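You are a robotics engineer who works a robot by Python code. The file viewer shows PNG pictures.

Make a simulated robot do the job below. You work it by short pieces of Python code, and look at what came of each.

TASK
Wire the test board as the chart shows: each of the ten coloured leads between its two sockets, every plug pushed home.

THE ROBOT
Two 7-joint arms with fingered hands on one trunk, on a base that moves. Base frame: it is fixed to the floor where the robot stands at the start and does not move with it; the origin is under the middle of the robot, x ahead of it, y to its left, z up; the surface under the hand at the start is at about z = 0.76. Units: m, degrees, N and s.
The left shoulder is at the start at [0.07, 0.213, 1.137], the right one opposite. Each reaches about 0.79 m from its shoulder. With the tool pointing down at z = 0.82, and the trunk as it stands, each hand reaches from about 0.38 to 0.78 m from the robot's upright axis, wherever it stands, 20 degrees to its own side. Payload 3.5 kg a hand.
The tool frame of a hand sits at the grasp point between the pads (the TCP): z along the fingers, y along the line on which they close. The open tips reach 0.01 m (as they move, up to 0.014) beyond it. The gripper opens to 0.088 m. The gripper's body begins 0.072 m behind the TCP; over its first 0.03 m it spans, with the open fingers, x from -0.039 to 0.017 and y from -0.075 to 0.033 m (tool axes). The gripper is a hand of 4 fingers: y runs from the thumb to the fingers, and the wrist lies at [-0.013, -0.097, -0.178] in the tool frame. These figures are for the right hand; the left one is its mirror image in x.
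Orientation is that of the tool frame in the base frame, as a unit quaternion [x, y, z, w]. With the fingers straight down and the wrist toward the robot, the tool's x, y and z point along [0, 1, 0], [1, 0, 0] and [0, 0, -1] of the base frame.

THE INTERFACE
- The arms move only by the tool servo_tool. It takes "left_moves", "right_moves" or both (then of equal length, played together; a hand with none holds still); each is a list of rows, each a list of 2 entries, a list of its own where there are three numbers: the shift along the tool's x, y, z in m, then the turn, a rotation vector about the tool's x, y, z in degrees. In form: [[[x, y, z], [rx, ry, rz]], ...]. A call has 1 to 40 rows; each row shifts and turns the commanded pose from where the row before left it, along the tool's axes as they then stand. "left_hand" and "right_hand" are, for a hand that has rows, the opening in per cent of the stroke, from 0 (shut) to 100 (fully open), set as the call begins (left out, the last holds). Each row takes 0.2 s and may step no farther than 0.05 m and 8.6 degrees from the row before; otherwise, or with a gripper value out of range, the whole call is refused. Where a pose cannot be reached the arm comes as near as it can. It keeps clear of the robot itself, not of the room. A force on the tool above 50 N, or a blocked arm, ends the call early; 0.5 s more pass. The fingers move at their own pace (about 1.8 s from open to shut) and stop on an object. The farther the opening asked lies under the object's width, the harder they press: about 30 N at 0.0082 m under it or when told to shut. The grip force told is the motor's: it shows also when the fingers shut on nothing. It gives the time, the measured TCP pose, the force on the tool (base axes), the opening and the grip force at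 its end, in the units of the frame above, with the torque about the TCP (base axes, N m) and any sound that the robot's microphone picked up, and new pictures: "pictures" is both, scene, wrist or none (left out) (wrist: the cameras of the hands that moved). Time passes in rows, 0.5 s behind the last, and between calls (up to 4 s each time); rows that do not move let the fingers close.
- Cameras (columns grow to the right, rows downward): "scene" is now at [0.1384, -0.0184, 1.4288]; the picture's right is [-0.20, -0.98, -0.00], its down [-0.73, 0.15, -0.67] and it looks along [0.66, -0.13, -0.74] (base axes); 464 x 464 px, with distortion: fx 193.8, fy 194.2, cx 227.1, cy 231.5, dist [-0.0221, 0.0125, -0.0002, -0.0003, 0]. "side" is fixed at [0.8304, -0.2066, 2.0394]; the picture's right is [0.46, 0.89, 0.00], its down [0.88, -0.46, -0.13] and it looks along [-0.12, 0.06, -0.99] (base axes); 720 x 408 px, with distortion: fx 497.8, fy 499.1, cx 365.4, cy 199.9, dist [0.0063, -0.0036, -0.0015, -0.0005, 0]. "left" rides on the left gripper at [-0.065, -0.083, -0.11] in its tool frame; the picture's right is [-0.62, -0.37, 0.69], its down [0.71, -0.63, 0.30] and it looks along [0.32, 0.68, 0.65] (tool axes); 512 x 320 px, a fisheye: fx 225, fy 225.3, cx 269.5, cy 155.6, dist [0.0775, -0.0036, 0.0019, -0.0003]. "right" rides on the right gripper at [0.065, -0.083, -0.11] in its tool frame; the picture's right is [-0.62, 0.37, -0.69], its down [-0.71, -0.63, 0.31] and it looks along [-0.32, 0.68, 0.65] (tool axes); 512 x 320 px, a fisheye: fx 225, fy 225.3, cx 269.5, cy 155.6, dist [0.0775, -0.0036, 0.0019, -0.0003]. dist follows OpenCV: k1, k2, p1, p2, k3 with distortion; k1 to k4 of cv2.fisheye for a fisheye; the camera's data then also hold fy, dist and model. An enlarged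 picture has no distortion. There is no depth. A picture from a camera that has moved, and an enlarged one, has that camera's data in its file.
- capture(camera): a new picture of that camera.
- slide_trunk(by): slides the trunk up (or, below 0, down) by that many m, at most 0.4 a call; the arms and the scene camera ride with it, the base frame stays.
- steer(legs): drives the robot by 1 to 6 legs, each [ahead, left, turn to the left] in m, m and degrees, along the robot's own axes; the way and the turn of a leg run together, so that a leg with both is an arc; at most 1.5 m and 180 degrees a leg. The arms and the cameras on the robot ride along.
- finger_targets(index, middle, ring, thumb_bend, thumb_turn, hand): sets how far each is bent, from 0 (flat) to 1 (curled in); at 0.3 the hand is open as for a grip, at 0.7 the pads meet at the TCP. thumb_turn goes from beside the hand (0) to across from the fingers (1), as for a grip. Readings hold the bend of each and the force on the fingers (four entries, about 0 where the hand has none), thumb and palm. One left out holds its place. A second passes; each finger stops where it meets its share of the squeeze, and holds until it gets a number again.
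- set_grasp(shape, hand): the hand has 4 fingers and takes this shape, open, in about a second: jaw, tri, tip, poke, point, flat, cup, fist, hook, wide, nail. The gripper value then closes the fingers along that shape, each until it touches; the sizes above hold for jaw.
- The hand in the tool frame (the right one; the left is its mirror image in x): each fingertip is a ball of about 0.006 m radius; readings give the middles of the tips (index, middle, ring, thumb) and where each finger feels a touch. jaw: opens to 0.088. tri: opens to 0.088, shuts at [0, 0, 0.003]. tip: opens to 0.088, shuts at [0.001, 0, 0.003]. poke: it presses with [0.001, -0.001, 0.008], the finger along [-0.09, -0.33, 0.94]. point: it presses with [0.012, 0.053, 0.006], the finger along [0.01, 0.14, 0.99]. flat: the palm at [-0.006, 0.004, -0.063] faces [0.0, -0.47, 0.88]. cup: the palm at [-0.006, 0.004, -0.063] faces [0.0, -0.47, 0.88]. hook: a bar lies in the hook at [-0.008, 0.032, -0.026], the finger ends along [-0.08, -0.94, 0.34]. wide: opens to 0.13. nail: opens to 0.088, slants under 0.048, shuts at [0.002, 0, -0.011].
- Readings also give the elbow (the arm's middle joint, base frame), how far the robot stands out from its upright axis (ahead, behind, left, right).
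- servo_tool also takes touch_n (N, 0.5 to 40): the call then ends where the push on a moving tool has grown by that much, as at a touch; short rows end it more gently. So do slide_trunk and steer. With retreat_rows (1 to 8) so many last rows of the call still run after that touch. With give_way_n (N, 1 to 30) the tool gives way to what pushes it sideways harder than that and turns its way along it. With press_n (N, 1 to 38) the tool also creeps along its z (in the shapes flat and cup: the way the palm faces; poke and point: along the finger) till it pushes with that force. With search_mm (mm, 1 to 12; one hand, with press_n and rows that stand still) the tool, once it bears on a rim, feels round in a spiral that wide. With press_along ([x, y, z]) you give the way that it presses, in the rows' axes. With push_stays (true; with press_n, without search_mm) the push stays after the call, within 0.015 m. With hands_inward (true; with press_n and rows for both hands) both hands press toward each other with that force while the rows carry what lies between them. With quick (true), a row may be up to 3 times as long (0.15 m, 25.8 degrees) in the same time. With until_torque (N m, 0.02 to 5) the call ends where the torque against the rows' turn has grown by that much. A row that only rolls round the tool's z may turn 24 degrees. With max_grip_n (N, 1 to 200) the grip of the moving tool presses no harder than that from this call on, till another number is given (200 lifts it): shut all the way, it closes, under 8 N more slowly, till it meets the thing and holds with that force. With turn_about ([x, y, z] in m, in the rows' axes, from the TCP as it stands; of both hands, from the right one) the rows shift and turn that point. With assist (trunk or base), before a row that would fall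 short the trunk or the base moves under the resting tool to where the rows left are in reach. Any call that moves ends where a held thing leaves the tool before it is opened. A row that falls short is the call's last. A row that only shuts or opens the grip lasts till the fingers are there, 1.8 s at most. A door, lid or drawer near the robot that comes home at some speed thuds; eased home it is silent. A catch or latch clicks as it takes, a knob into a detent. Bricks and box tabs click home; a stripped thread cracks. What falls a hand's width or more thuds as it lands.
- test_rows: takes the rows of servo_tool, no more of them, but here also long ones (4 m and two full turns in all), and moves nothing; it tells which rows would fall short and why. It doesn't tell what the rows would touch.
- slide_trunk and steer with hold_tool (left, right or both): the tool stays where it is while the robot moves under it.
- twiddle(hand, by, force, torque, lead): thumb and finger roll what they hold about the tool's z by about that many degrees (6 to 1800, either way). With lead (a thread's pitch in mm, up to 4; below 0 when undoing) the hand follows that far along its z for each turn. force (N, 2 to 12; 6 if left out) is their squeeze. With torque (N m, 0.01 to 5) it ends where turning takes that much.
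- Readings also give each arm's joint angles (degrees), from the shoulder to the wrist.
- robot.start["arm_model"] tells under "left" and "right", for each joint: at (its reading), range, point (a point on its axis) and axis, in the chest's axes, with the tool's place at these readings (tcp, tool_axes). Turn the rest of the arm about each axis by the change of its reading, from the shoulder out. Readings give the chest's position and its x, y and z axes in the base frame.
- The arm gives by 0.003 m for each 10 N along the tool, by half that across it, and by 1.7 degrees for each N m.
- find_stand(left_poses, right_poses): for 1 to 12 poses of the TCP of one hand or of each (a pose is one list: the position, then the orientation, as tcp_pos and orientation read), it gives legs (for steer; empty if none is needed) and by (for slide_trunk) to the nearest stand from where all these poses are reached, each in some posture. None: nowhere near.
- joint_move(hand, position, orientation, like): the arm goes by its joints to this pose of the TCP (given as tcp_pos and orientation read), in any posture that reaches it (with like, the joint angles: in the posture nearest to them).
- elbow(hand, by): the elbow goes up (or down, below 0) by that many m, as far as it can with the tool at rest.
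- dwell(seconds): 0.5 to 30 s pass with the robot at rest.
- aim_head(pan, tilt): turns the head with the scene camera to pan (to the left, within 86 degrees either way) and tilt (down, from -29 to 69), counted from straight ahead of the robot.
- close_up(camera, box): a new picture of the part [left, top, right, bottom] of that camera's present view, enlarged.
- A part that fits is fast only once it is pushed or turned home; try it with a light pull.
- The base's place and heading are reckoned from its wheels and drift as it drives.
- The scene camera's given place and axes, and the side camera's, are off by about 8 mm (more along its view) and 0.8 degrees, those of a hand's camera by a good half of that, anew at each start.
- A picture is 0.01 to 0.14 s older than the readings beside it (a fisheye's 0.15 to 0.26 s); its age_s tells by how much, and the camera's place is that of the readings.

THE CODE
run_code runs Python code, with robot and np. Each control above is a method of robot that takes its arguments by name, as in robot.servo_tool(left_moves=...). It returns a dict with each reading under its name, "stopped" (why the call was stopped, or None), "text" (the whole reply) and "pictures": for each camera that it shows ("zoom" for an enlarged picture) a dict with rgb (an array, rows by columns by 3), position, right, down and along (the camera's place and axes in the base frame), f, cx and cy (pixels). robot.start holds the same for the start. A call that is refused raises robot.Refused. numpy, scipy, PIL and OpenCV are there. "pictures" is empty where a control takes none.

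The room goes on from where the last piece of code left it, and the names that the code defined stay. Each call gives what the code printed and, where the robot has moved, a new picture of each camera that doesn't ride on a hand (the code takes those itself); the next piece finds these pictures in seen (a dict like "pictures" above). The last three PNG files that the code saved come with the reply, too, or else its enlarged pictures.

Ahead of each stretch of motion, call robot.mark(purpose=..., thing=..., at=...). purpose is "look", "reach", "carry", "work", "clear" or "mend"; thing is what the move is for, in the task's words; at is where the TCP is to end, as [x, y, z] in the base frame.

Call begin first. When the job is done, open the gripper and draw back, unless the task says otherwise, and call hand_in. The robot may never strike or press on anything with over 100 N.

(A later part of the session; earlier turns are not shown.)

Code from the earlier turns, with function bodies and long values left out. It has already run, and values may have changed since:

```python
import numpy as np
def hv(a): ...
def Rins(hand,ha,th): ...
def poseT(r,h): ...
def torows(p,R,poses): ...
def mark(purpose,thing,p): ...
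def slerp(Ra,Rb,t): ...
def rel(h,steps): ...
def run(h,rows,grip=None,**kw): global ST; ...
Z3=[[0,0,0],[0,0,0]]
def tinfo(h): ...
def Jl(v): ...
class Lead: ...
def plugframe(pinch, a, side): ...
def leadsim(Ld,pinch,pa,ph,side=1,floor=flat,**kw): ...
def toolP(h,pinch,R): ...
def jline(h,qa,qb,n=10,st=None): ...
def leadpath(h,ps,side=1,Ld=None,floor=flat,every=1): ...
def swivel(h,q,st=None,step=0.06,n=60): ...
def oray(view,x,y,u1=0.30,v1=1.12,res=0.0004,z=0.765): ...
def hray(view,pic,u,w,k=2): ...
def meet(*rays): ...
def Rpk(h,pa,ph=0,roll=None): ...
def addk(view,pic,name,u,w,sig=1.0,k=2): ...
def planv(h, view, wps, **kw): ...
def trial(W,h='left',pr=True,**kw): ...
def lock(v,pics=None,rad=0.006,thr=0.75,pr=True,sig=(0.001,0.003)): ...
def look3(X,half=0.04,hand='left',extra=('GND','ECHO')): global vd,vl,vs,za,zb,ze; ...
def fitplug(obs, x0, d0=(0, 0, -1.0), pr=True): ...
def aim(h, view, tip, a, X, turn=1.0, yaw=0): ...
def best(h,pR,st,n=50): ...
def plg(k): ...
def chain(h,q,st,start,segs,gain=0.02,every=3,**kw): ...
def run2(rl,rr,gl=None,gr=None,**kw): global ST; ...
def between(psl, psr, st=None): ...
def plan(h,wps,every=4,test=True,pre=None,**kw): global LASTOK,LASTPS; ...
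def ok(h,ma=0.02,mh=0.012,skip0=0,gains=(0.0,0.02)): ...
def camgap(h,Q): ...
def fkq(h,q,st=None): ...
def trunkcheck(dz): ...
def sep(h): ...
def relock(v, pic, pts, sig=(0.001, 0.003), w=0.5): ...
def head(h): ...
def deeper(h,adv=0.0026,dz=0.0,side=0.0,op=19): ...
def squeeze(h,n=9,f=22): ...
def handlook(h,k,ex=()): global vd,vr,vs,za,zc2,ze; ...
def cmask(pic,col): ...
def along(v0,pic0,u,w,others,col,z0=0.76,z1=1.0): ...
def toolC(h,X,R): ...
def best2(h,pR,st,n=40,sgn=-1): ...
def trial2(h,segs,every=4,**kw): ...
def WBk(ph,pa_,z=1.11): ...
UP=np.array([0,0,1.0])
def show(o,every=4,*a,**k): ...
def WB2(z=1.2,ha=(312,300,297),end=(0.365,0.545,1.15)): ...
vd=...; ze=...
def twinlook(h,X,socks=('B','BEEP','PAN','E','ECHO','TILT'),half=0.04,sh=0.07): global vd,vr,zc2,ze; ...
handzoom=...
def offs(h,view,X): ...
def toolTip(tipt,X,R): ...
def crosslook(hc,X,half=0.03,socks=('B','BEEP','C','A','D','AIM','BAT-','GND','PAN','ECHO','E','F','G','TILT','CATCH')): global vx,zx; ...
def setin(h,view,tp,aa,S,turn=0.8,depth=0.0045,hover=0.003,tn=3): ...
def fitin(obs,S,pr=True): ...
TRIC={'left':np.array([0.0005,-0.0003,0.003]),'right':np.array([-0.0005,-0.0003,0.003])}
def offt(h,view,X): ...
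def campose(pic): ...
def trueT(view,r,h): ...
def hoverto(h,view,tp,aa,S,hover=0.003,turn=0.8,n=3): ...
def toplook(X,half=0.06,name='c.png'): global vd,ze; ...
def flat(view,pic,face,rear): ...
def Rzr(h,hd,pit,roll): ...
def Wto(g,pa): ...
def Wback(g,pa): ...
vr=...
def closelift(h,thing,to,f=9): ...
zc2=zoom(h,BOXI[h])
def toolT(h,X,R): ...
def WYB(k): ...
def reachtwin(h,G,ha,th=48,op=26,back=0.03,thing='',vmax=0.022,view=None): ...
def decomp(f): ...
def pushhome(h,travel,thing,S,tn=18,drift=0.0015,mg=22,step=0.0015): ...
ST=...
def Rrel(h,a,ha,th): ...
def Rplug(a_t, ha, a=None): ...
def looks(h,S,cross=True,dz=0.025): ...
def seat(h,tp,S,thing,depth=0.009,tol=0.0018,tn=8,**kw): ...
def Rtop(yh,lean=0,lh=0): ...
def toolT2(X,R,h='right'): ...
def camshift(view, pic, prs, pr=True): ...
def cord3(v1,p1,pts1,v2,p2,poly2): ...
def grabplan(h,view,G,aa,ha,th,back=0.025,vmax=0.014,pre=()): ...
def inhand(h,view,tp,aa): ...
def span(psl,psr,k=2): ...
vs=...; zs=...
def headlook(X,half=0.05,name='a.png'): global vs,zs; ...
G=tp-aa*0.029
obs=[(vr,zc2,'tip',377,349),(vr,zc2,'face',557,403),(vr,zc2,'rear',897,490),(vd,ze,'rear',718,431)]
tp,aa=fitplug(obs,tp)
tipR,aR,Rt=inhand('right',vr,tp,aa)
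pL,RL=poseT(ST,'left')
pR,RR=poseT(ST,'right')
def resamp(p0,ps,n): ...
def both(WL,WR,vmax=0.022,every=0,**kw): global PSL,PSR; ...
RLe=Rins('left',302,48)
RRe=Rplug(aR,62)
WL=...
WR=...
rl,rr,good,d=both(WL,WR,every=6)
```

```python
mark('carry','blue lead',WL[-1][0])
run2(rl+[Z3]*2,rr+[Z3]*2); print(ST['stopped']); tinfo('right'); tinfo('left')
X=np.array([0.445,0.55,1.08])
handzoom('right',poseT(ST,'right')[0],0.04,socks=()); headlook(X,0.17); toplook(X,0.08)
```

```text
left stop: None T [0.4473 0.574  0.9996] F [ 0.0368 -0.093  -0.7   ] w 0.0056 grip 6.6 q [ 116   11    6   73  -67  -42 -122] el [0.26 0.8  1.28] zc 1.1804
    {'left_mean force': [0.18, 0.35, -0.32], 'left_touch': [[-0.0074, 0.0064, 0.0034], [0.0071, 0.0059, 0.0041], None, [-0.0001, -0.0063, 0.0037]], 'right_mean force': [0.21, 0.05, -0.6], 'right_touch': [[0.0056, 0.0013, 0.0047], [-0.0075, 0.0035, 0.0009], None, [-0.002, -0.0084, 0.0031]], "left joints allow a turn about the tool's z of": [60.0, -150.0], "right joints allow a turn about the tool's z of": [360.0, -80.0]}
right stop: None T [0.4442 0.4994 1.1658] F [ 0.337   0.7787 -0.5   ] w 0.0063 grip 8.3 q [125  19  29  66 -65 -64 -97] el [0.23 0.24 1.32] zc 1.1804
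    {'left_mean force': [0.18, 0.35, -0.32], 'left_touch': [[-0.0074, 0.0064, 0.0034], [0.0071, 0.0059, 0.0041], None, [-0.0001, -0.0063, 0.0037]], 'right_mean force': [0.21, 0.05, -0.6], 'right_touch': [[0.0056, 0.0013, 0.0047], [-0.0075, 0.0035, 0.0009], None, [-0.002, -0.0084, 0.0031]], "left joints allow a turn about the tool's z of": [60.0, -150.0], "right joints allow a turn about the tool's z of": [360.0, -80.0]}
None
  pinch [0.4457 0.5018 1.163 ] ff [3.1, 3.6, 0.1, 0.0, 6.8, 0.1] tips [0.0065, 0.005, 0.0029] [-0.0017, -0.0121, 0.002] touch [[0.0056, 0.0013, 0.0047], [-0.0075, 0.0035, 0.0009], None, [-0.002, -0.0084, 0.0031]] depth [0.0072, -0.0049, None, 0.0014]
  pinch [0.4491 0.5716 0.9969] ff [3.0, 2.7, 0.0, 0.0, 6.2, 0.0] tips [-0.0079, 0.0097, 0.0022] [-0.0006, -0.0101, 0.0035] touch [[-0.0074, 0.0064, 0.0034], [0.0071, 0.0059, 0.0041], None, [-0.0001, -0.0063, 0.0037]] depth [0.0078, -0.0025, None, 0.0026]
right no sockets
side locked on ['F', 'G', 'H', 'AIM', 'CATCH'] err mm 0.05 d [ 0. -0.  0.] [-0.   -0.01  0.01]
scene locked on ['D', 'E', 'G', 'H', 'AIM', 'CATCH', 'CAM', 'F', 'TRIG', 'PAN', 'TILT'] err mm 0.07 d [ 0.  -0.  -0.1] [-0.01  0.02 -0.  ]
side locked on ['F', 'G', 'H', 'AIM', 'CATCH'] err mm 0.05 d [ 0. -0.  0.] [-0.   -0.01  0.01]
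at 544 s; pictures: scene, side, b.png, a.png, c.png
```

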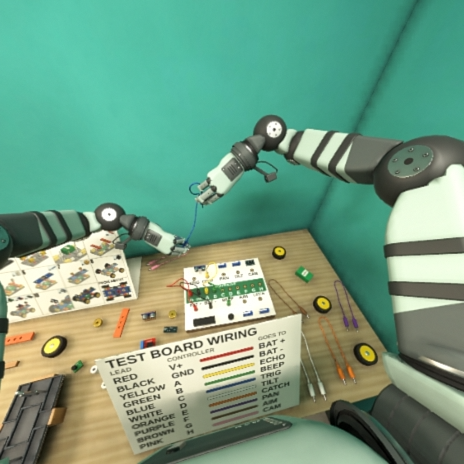

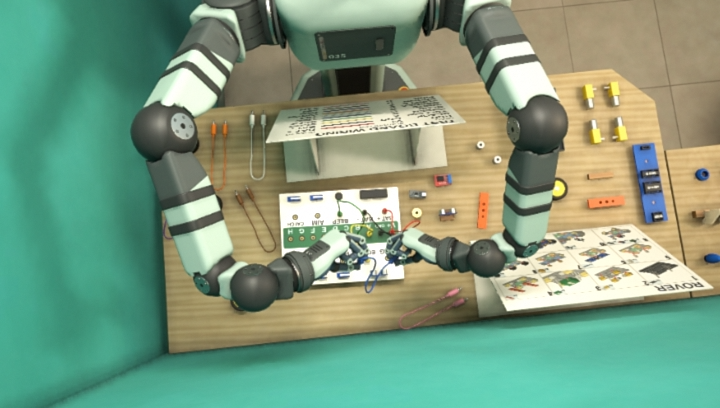

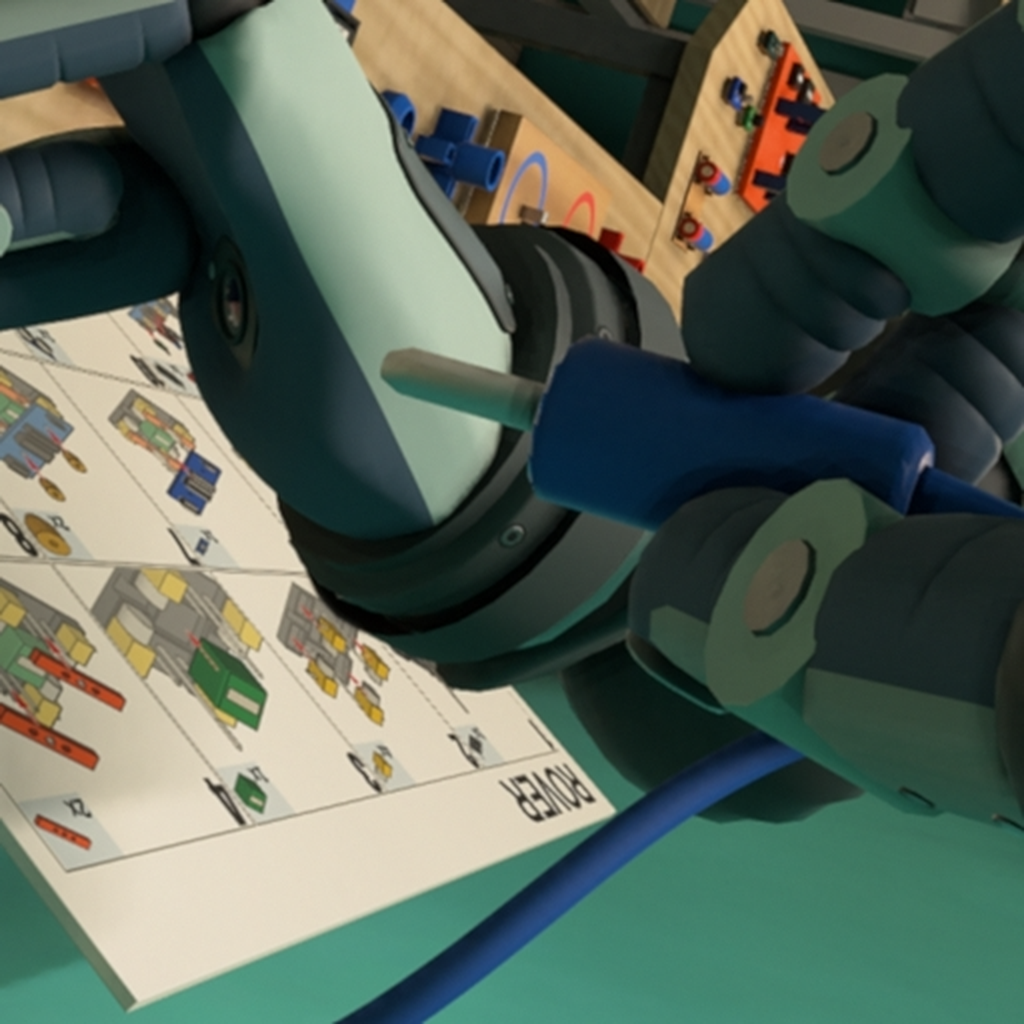

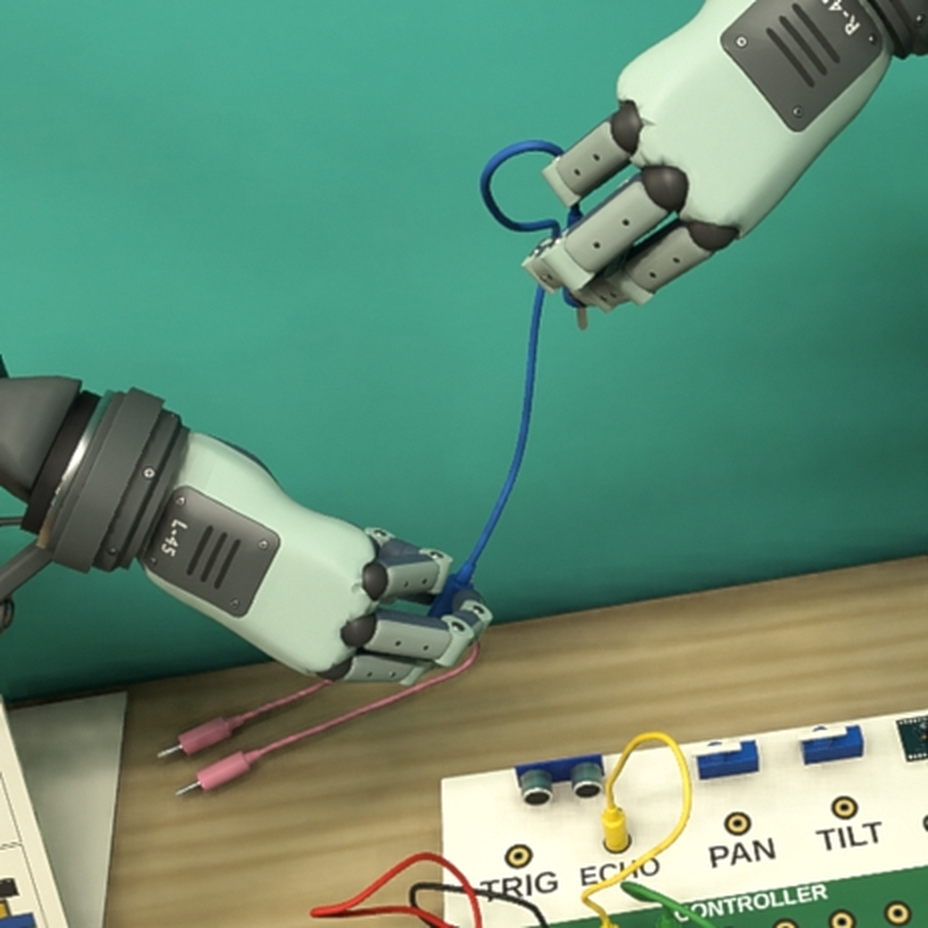

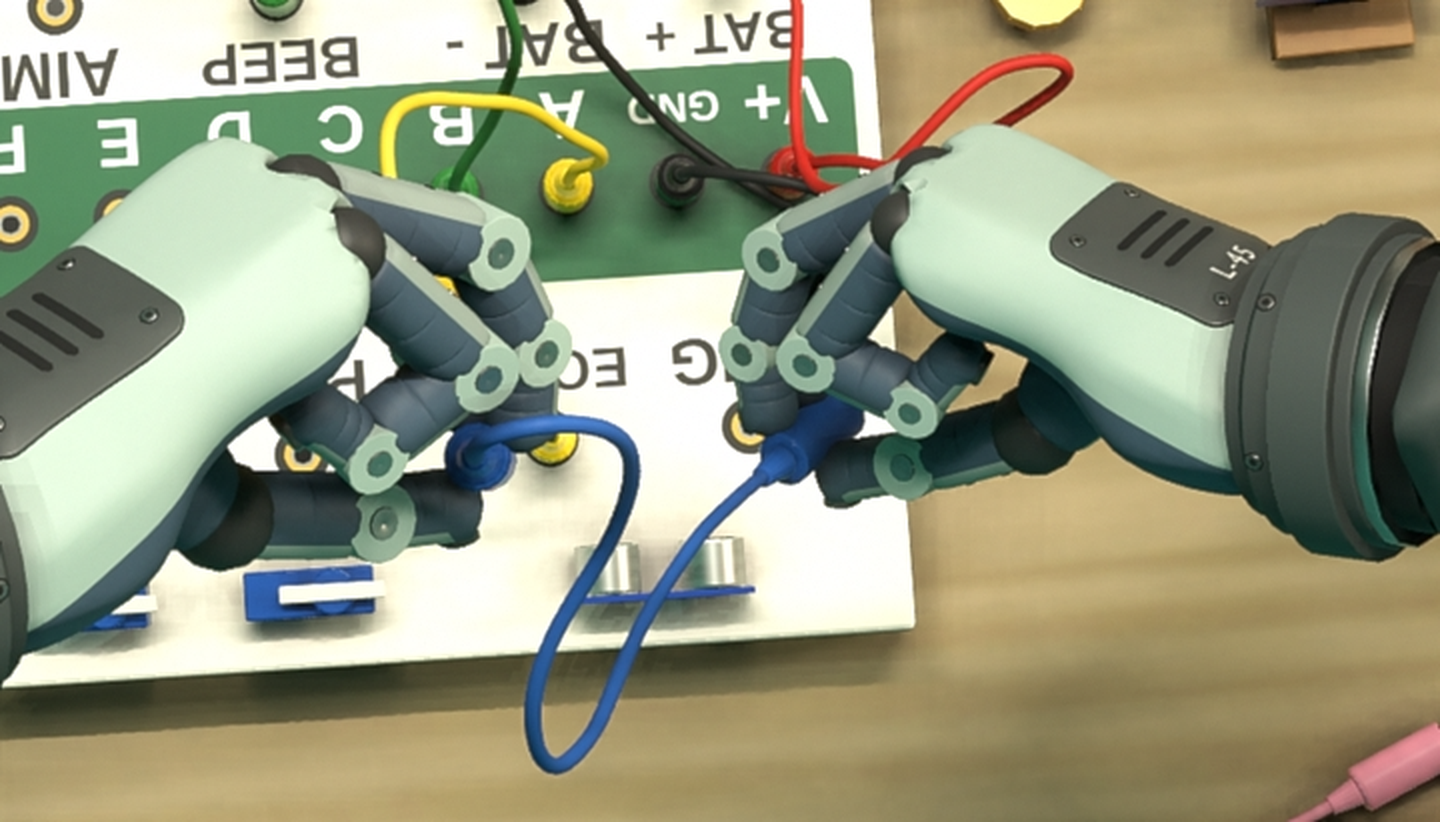

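```python
pL,RL=poseT(ST,'left')
mark('clear','blue plug',pL-hv(302)*0.015)
run('left',[Z3]*2+rel('left',[-hv(302)*0.005]*3)+[Z3]*2,30); print(ST['stopped']); tinfo('right')
```

```text
left stop: None T [0.4384 0.5873 1.0004] F [-0.1298  0.0562  0.1   ] w 0.0267 grip 0.0 q [ 118   12    4   76  -68  -42 -124] el [0.25 0.81 1.29] zc 1.1812
    {'left_mean force': [0.13, 0.25, -0.19], 'right_mean force': [0.2, -0.02, -0.35], 'right_touch': [[0.0046, 0.0017, 0.0051], [-0.0073, 0.0042, 0.002], None, [-0.0003, -0.0081, 0.0034]], "left joints allow a turn about the tool's z of": [60.0, -150.0]}
None
  pinch [0.4461 0.5015 1.1628] ff [3.1, 4.4, 0.1, 0.0, 7.8, 0.1] tips [0.0065, 0.005, 0.0029] [-0.0017, -0.0121, 0.002] touch [[0.0046, 0.0017, 0.0051], [-0.0073, 0.0042, 0.002], None, [-0.0003, -0.0081, 0.0034]] depth [0.0067, -0.0041, None, 0.0028]
at 547 s; pictures: scene, side
```

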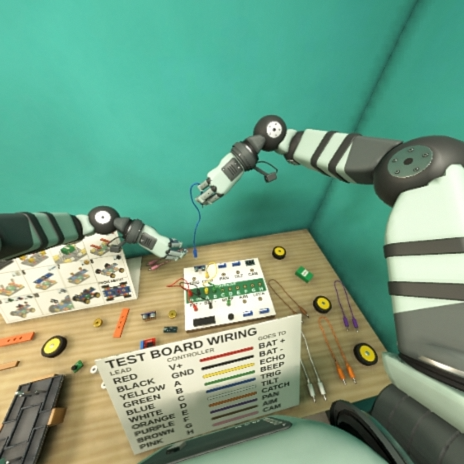

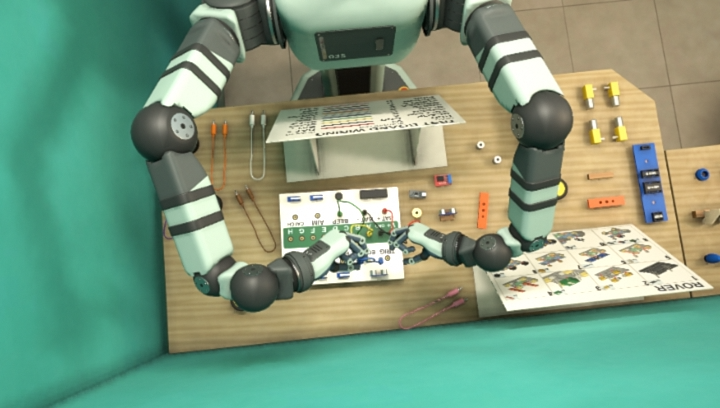

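```python
X=np.array([0.47,0.535,0.96])
handzoom('left',X,0.05,socks=('PAN','TILT','C','D','E','TRIG')); headlook(X,0.06)
```

```text
left locked on ['TILT', 'CAM', 'F', 'G', 'AIM', 'D', 'E', 'H', 'TRIG'] err mm 0.03 d [-0.5 -2.6  0.4] [-0.18  0.02 -0.01]
side locked on ['F', 'G', 'H', 'AIM', 'CATCH', 'TRIG'] err mm 0.05 d [0.  0.  0.1] [-0.   -0.01  0.01]
scene locked on ['D', 'E', 'F', 'G', 'H', 'AIM', 'CATCH', 'PAN', 'TILT', 'CAM'] err mm 0.03 d [-0.1 -0.  -0. ] [-0.01  0.01 -0.01]
at 548 s; pictures: b.png, c.png, a.png
```

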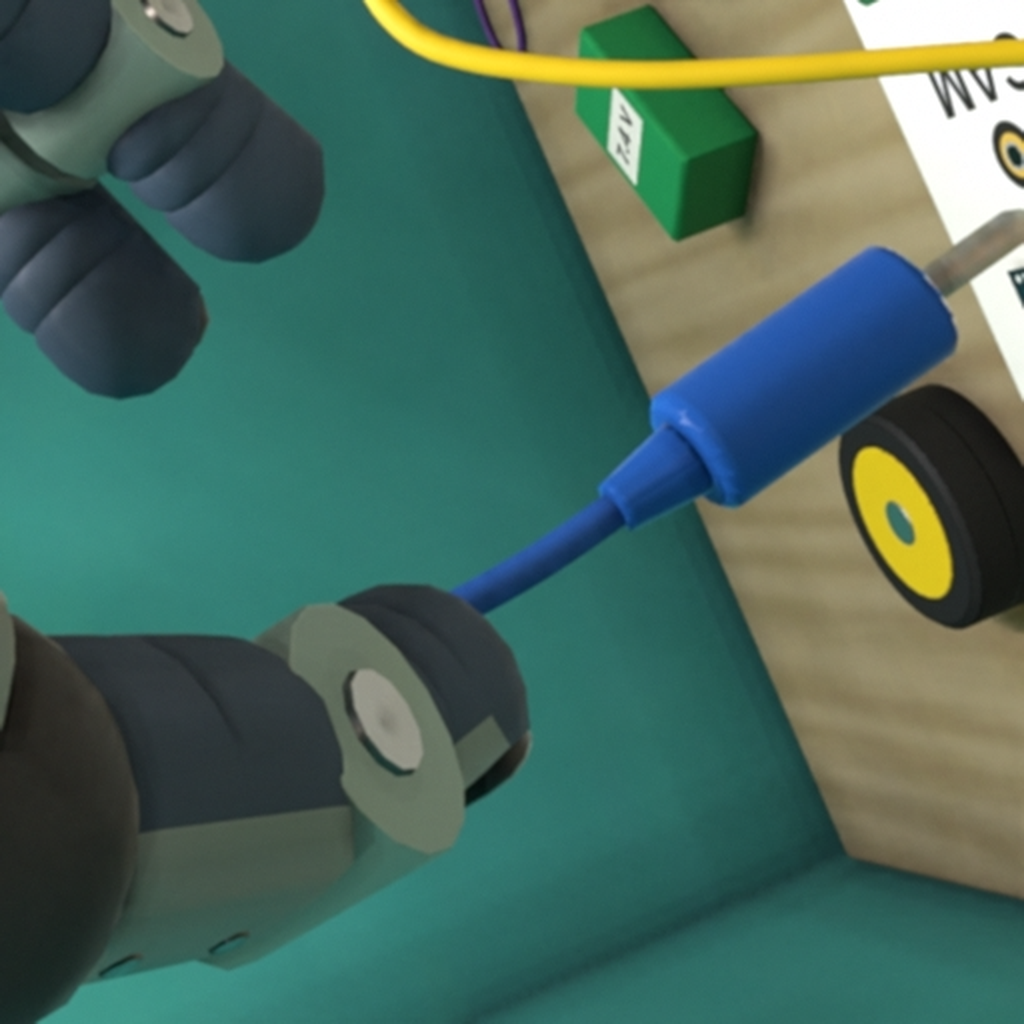

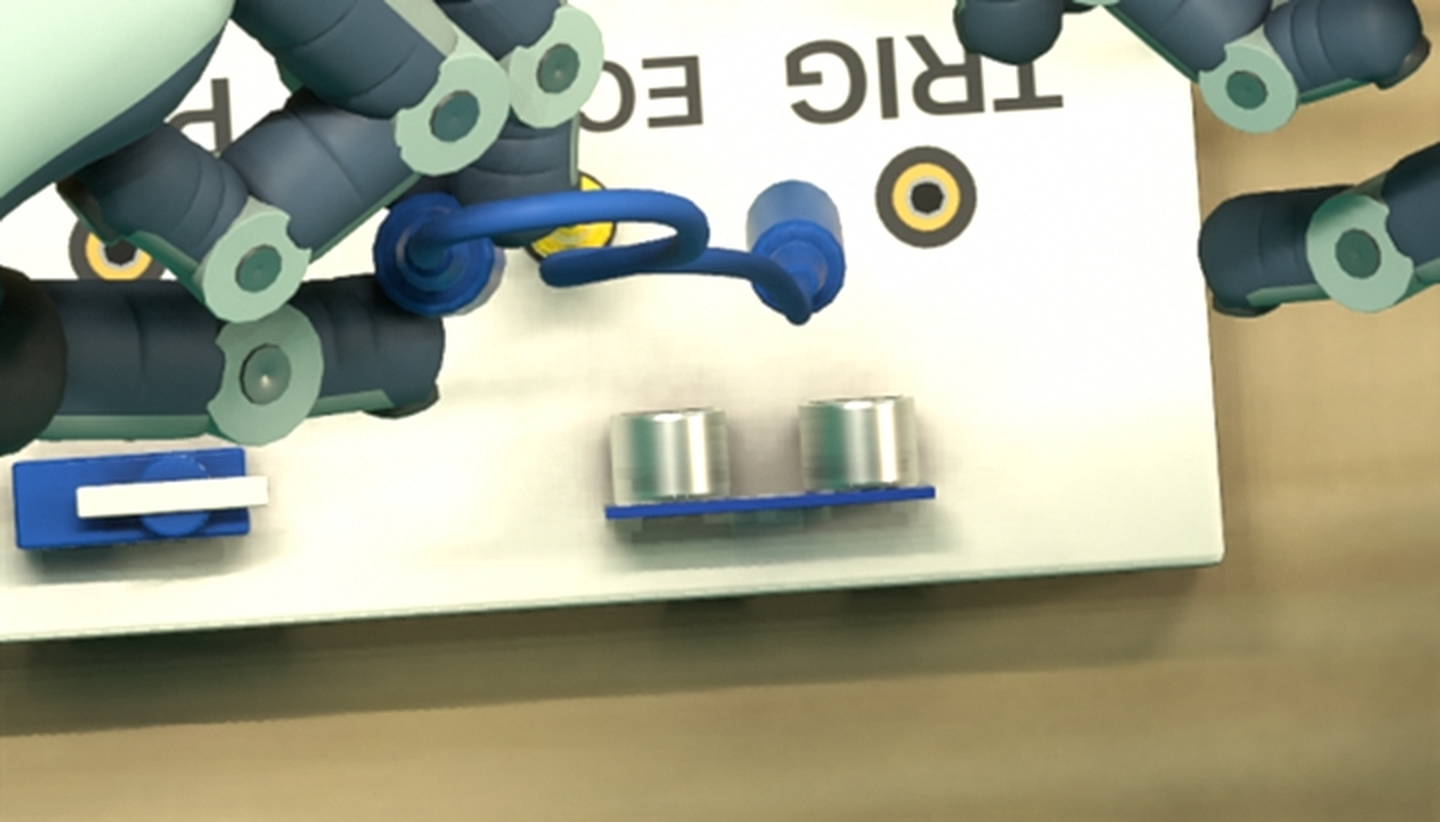

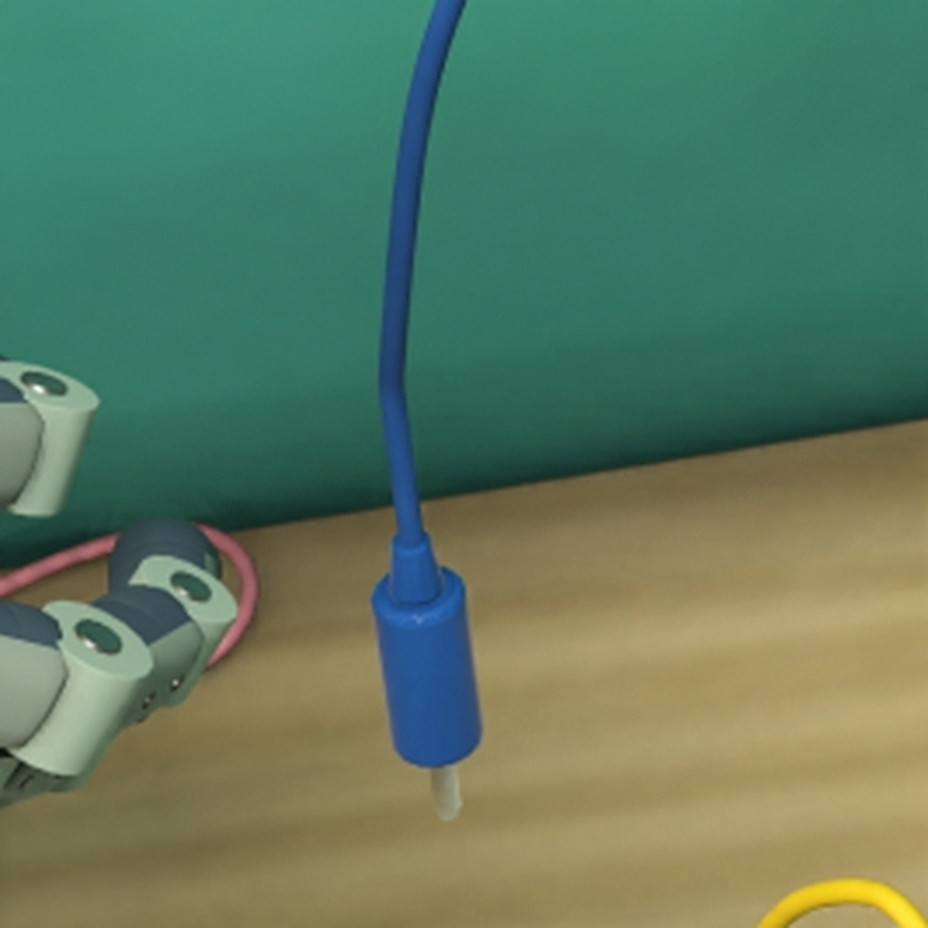

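```python
obs=[(vs,zs,'tip',448,817),(vs,zs,'face',438,735),(vs,zs,'rear',419,596),(vs,zs,'boot',410,540),(vd,ze,'rear',798,266),(vd,ze,'face',793,226),
 (vr,zc2,'face',915,295),(vr,zc2,'rear',693,452),(vr,zc2,'boot',616,508)]
tp,aa=fitplug(obs,np.array([0.45,0.55,0.93]))
G=tp-aa*0.028
rows=grabplan('left',vr,G,aa,300,48,back=0.025,vmax=0.014)
if ok('left') and between(LASTPS,[])>0.03:
    mark('reach','blue plug',G)
    run('left',rows+[Z3]*2,28)
    handzoom('left',G,0.04,socks=('PAN','TILT','C','D','E','TRIG')); headlook(G,0.05)
```

```text
plug tip [0.4457 0.5459 0.9194] dir [-0.213  0.037 -0.976] tilt 12.5 heading 170 max res mm 0.64
gain 0.0 arm 0.065 rover @7 hand 0.068 rover @4 maxerr 0.000 end q [  95   12   27   49  -64  -63 -108]
gain 0.02 arm 0.071 rover @4 hand 0.068 rover @4 maxerr 0.000 end q [  98   16   33   58  -45  -65 -124]
8 rows: every row is in reach
arms apart 0.121 @0
left stop: None T [0.4497 0.5506 0.9492] F [-0.1104  0.2789 -0.1   ] w 0.0248 grip 0.1 q [  98   12   23   52  -65  -60 -108] el [0.27 0.79 1.19] zc 1.1812
    {'left_mean force': [-0.02, -0.06, -0.2], 'right_mean force': [0.02, -0.24, 0.12], 'right_touch': [[0.005, 0.0026, 0.0043], [-0.007, 0.0042, 0.002], None, [-0.0008, -0.0078, 0.0031]], "left joints allow a turn about the tool's z of": [70.0, -360.0]}
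left locked on ['PAN', 'TILT', 'CAM', 'C', 'E', 'F', 'D', 'G', 'H', 'CATCH', 'TRIG'] err mm 0.06 d [ 0.7 -1.4 -0.2] [-0.16  0.02  0.04]
side locked on ['F', 'G', 'H', 'AIM', 'CATCH'] err mm 0.05 d [ 0. -0.  0.] [-0.   -0.01  0.01]
scene locked on ['D', 'E', 'F', 'G', 'H', 'AIM', 'CATCH', 'PAN', 'TILT', 'CAM'] err mm 0.03 d [-0.1 -0.  -0. ] [-0.01  0.01 -0.01]
at 550 s; pictures: scene, side, b.png, c.png, a.png
```

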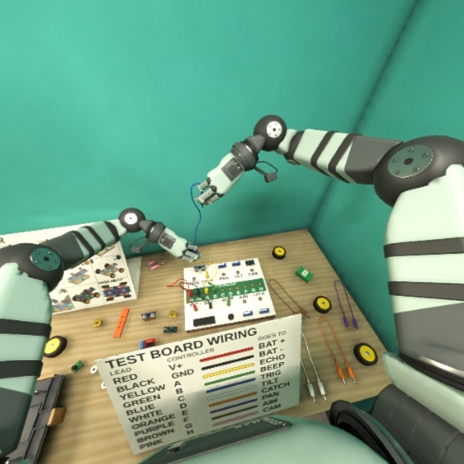

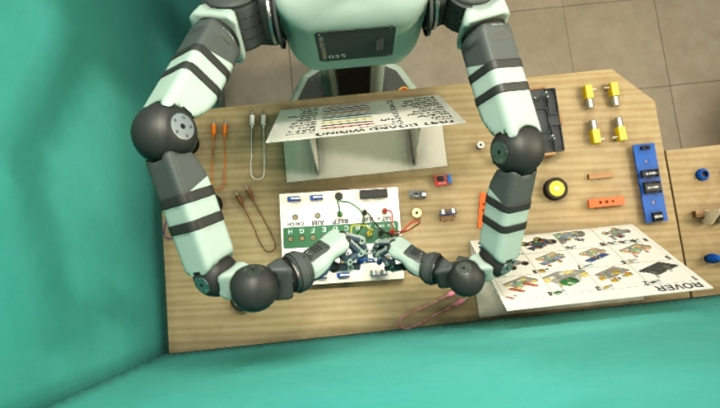

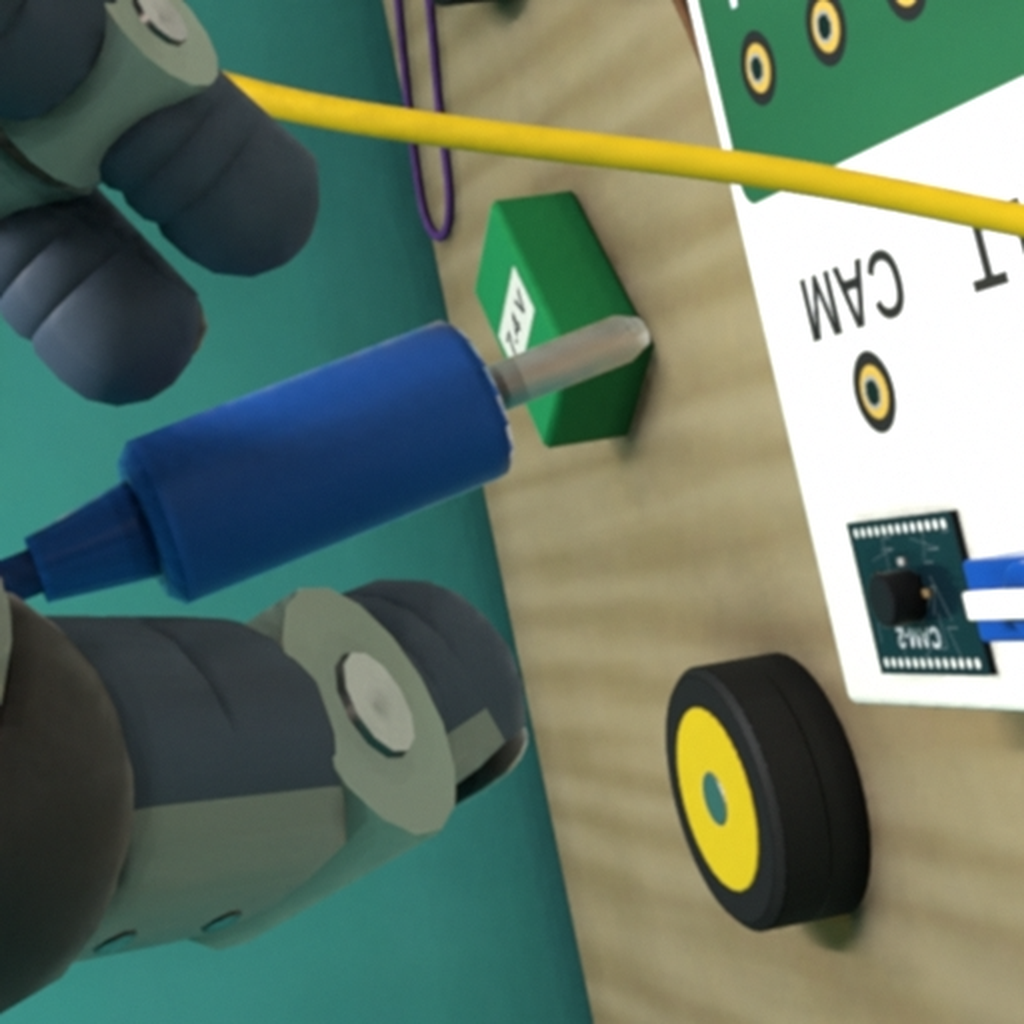

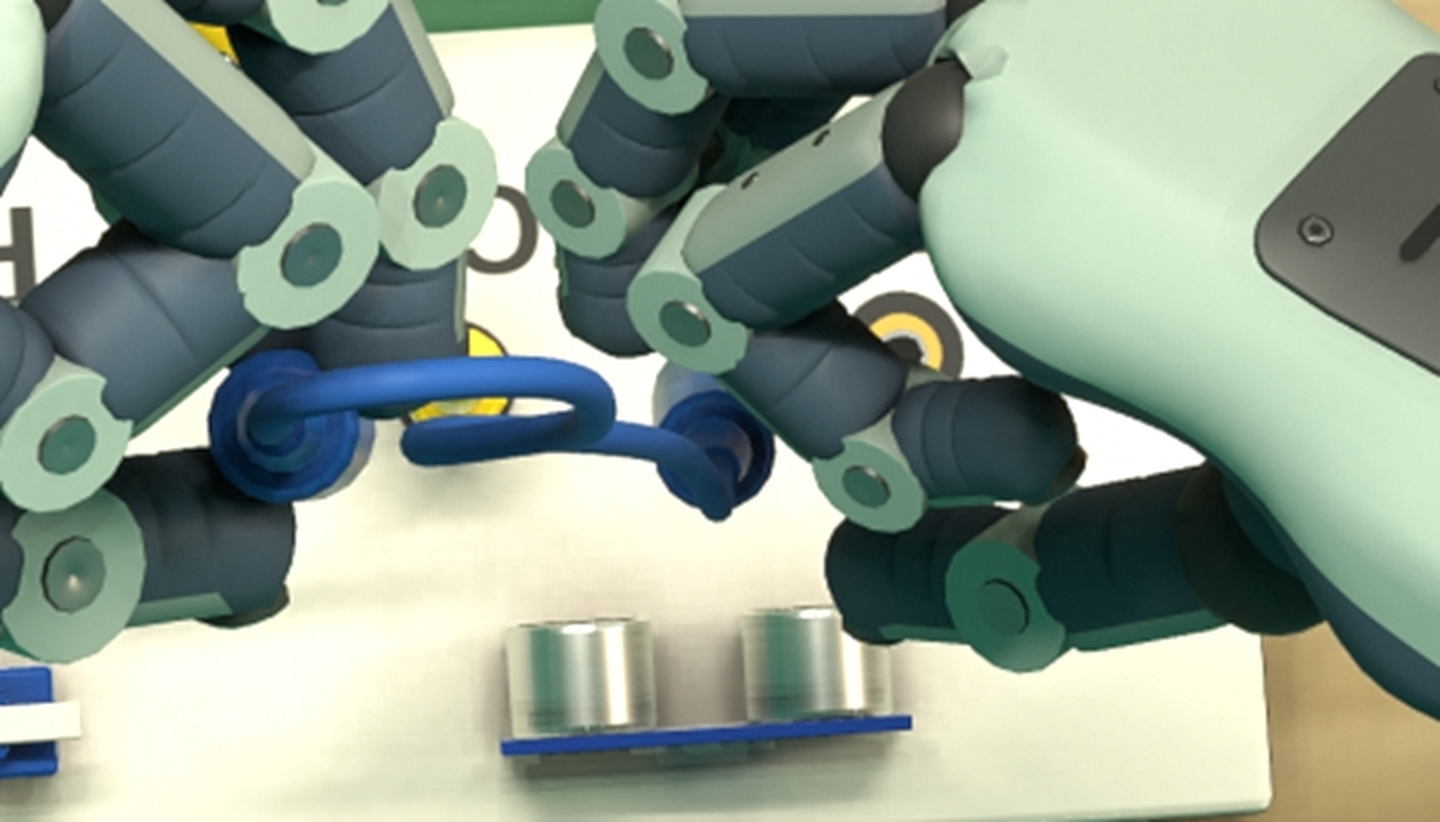

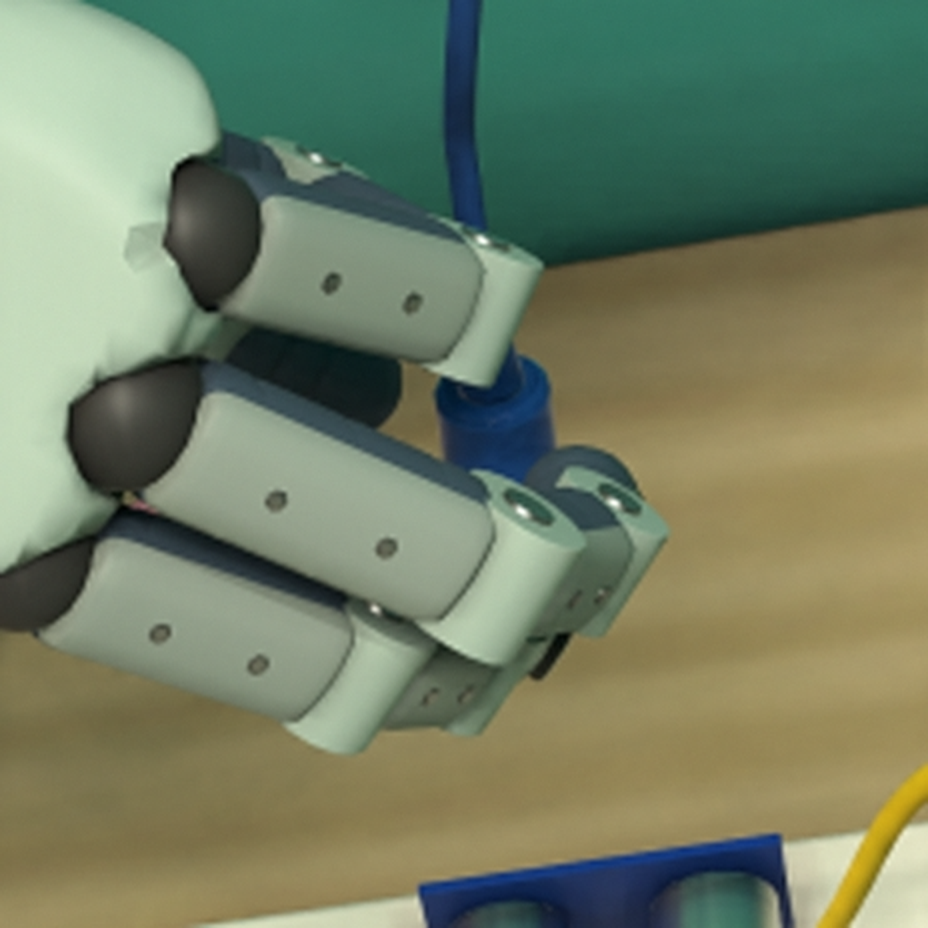

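```python
obs=[(vs,zs,'rear',494,388),(vd,ze,'rear',717,450),(vd,ze,'face',708,408),
 (vr,zc2,'tip',650,333),(vr,zc2,'face',478,397),(vr,zc2,'rear',155,523),(vr,zc2,'boot',36,568)]
tp,aa=fitplug(obs,tp,d0=aa)
tL,aL,Rt=inhand('left',vr,tp,aa)
def gripoff(h,t,a):
    d=TRIC[h]-t; s=-(d@a); e=d-a*(d@a); n=np.array([0,0,1.0])-a*a[2]; n/=np.linalg.norm(n)
    print('along %.1f mm; tripod is ahead of the axis by %.1f, toward the fingers by %.1f'%(1000*s,1000*e@n,1000*e[1])); return s,e@n,e[1]
gripoff('left',tL,aL); gripoff('right',tipR,aR)
```

```text
plug tip [0.4467 0.5439 0.9188] dir [-0.196  0.048 -0.979] tilt 11.7 heading 166 max res mm 0.69
in tool [-0.0169  0.0014  0.0248] [-0.7396 -0.0165  0.6729] th 47.7
along 27.5 mm; tripod is ahead of the axis by -4.5, toward the fingers by -2.1
along 30.3 mm; tripod is ahead of the axis by 1.3, toward the fingers by 2.0
at 550 s; pictures: none, as the robot has not moved
```

```python
def nudge(h,t,a,G=0.029,ahead=0.0003):
    s,f,y=gripoff(h,t,a); n=np.array([0,0,1.0])-a*a[2]; n/=np.linalg.norm(n)
    d=n*(ahead-f)+np.array([0,-y*0.6,0])-a*(G-s)
    return [[[float(x) for x in d/2],[0,0,0]]]*2
run('left',nudge('left',tL,aL,0.028)+[Z3])
run('left',[Z3]*7,0,max_grip_n=8.5); tinfo('left')
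handzoom('left',G,0.04,socks=('PAN','TILT','C','D','E','TRIG')); headlook(G,0.05)
```

```text
along 27.5 mm; tripod is ahead of the axis by -4.5, toward the fingers by -2.1
left stop: None T [0.4507 0.545  0.949 ] F [0.0406 0.984  0.2   ] w 0.0248 grip 0.0 q [  98   11   24   52  -64  -60 -108] el [0.28 0.79 1.19] zc 1.1812
    {'right_touch': [[0.0048, 0.0017, 0.0045], [-0.007, 0.0047, 0.0011], None, [-0.0005, -0.008, 0.0028]], "left joints allow a turn about the tool's z of": [70.0, -360.0]}
left stop: None T [0.4507 0.5449 0.9491] F [ 0.2228 -0.0194  0.3   ] w 0.0065 grip 5.5 q [  98   11   24   52  -64  -60 -108] el [0.28 0.79 1.19] zc 1.1812
    {'left_mean force': [0.03, -0.24, -0.02], 'left_touch': [None, [0.0067, 0.0052, 0.0034], None, [0.002, -0.0031, 0.0032]], 'right_mean force': [0.01, 0.03, -0.26], 'right_touch': [[0.0051, 0.0015, 0.005], [-0.0068, 0.0047, 0.0016], None, [-0.0008, -0.0079, 0.0029]], "left joints allow a turn about the tool's z of": [70.0, -360.0]}
  pinch [0.4518 0.5426 0.946 ] ff [0.2, 2.7, 0.1, 0.0, 3.0, 0.0] tips [-0.0078, 0.0045, 0.0023] [-0.0016, -0.007, 0.002] touch [None, [0.0067, 0.0052, 0.0034], None, [0.002, -0.0031, 0.0032]] depth [None, -0.0025, None, 0.0017]
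left locked on ['PAN', 'TILT', 'CAM', 'D', 'E', 'C', 'F', 'G', 'H', 'TRIG'] err mm 0.05 d [-0.5 -0.9 -1.2] [-0.07  0.02  0.02]
side locked on ['F', 'G', 'H', 'AIM', 'CATCH'] err mm 0.05 d [ 0. -0.  0.] [-0.   -0.01  0.01]
scene locked on ['D', 'E', 'F', 'G', 'H', 'AIM', 'CATCH', 'PAN', 'TILT', 'CAM'] err mm 0.03 d [-0.1 -0.  -0. ] [-0.01  0.01 -0.01]
at 554 s; pictures: scene, side, b.png, c.png, a.png
```

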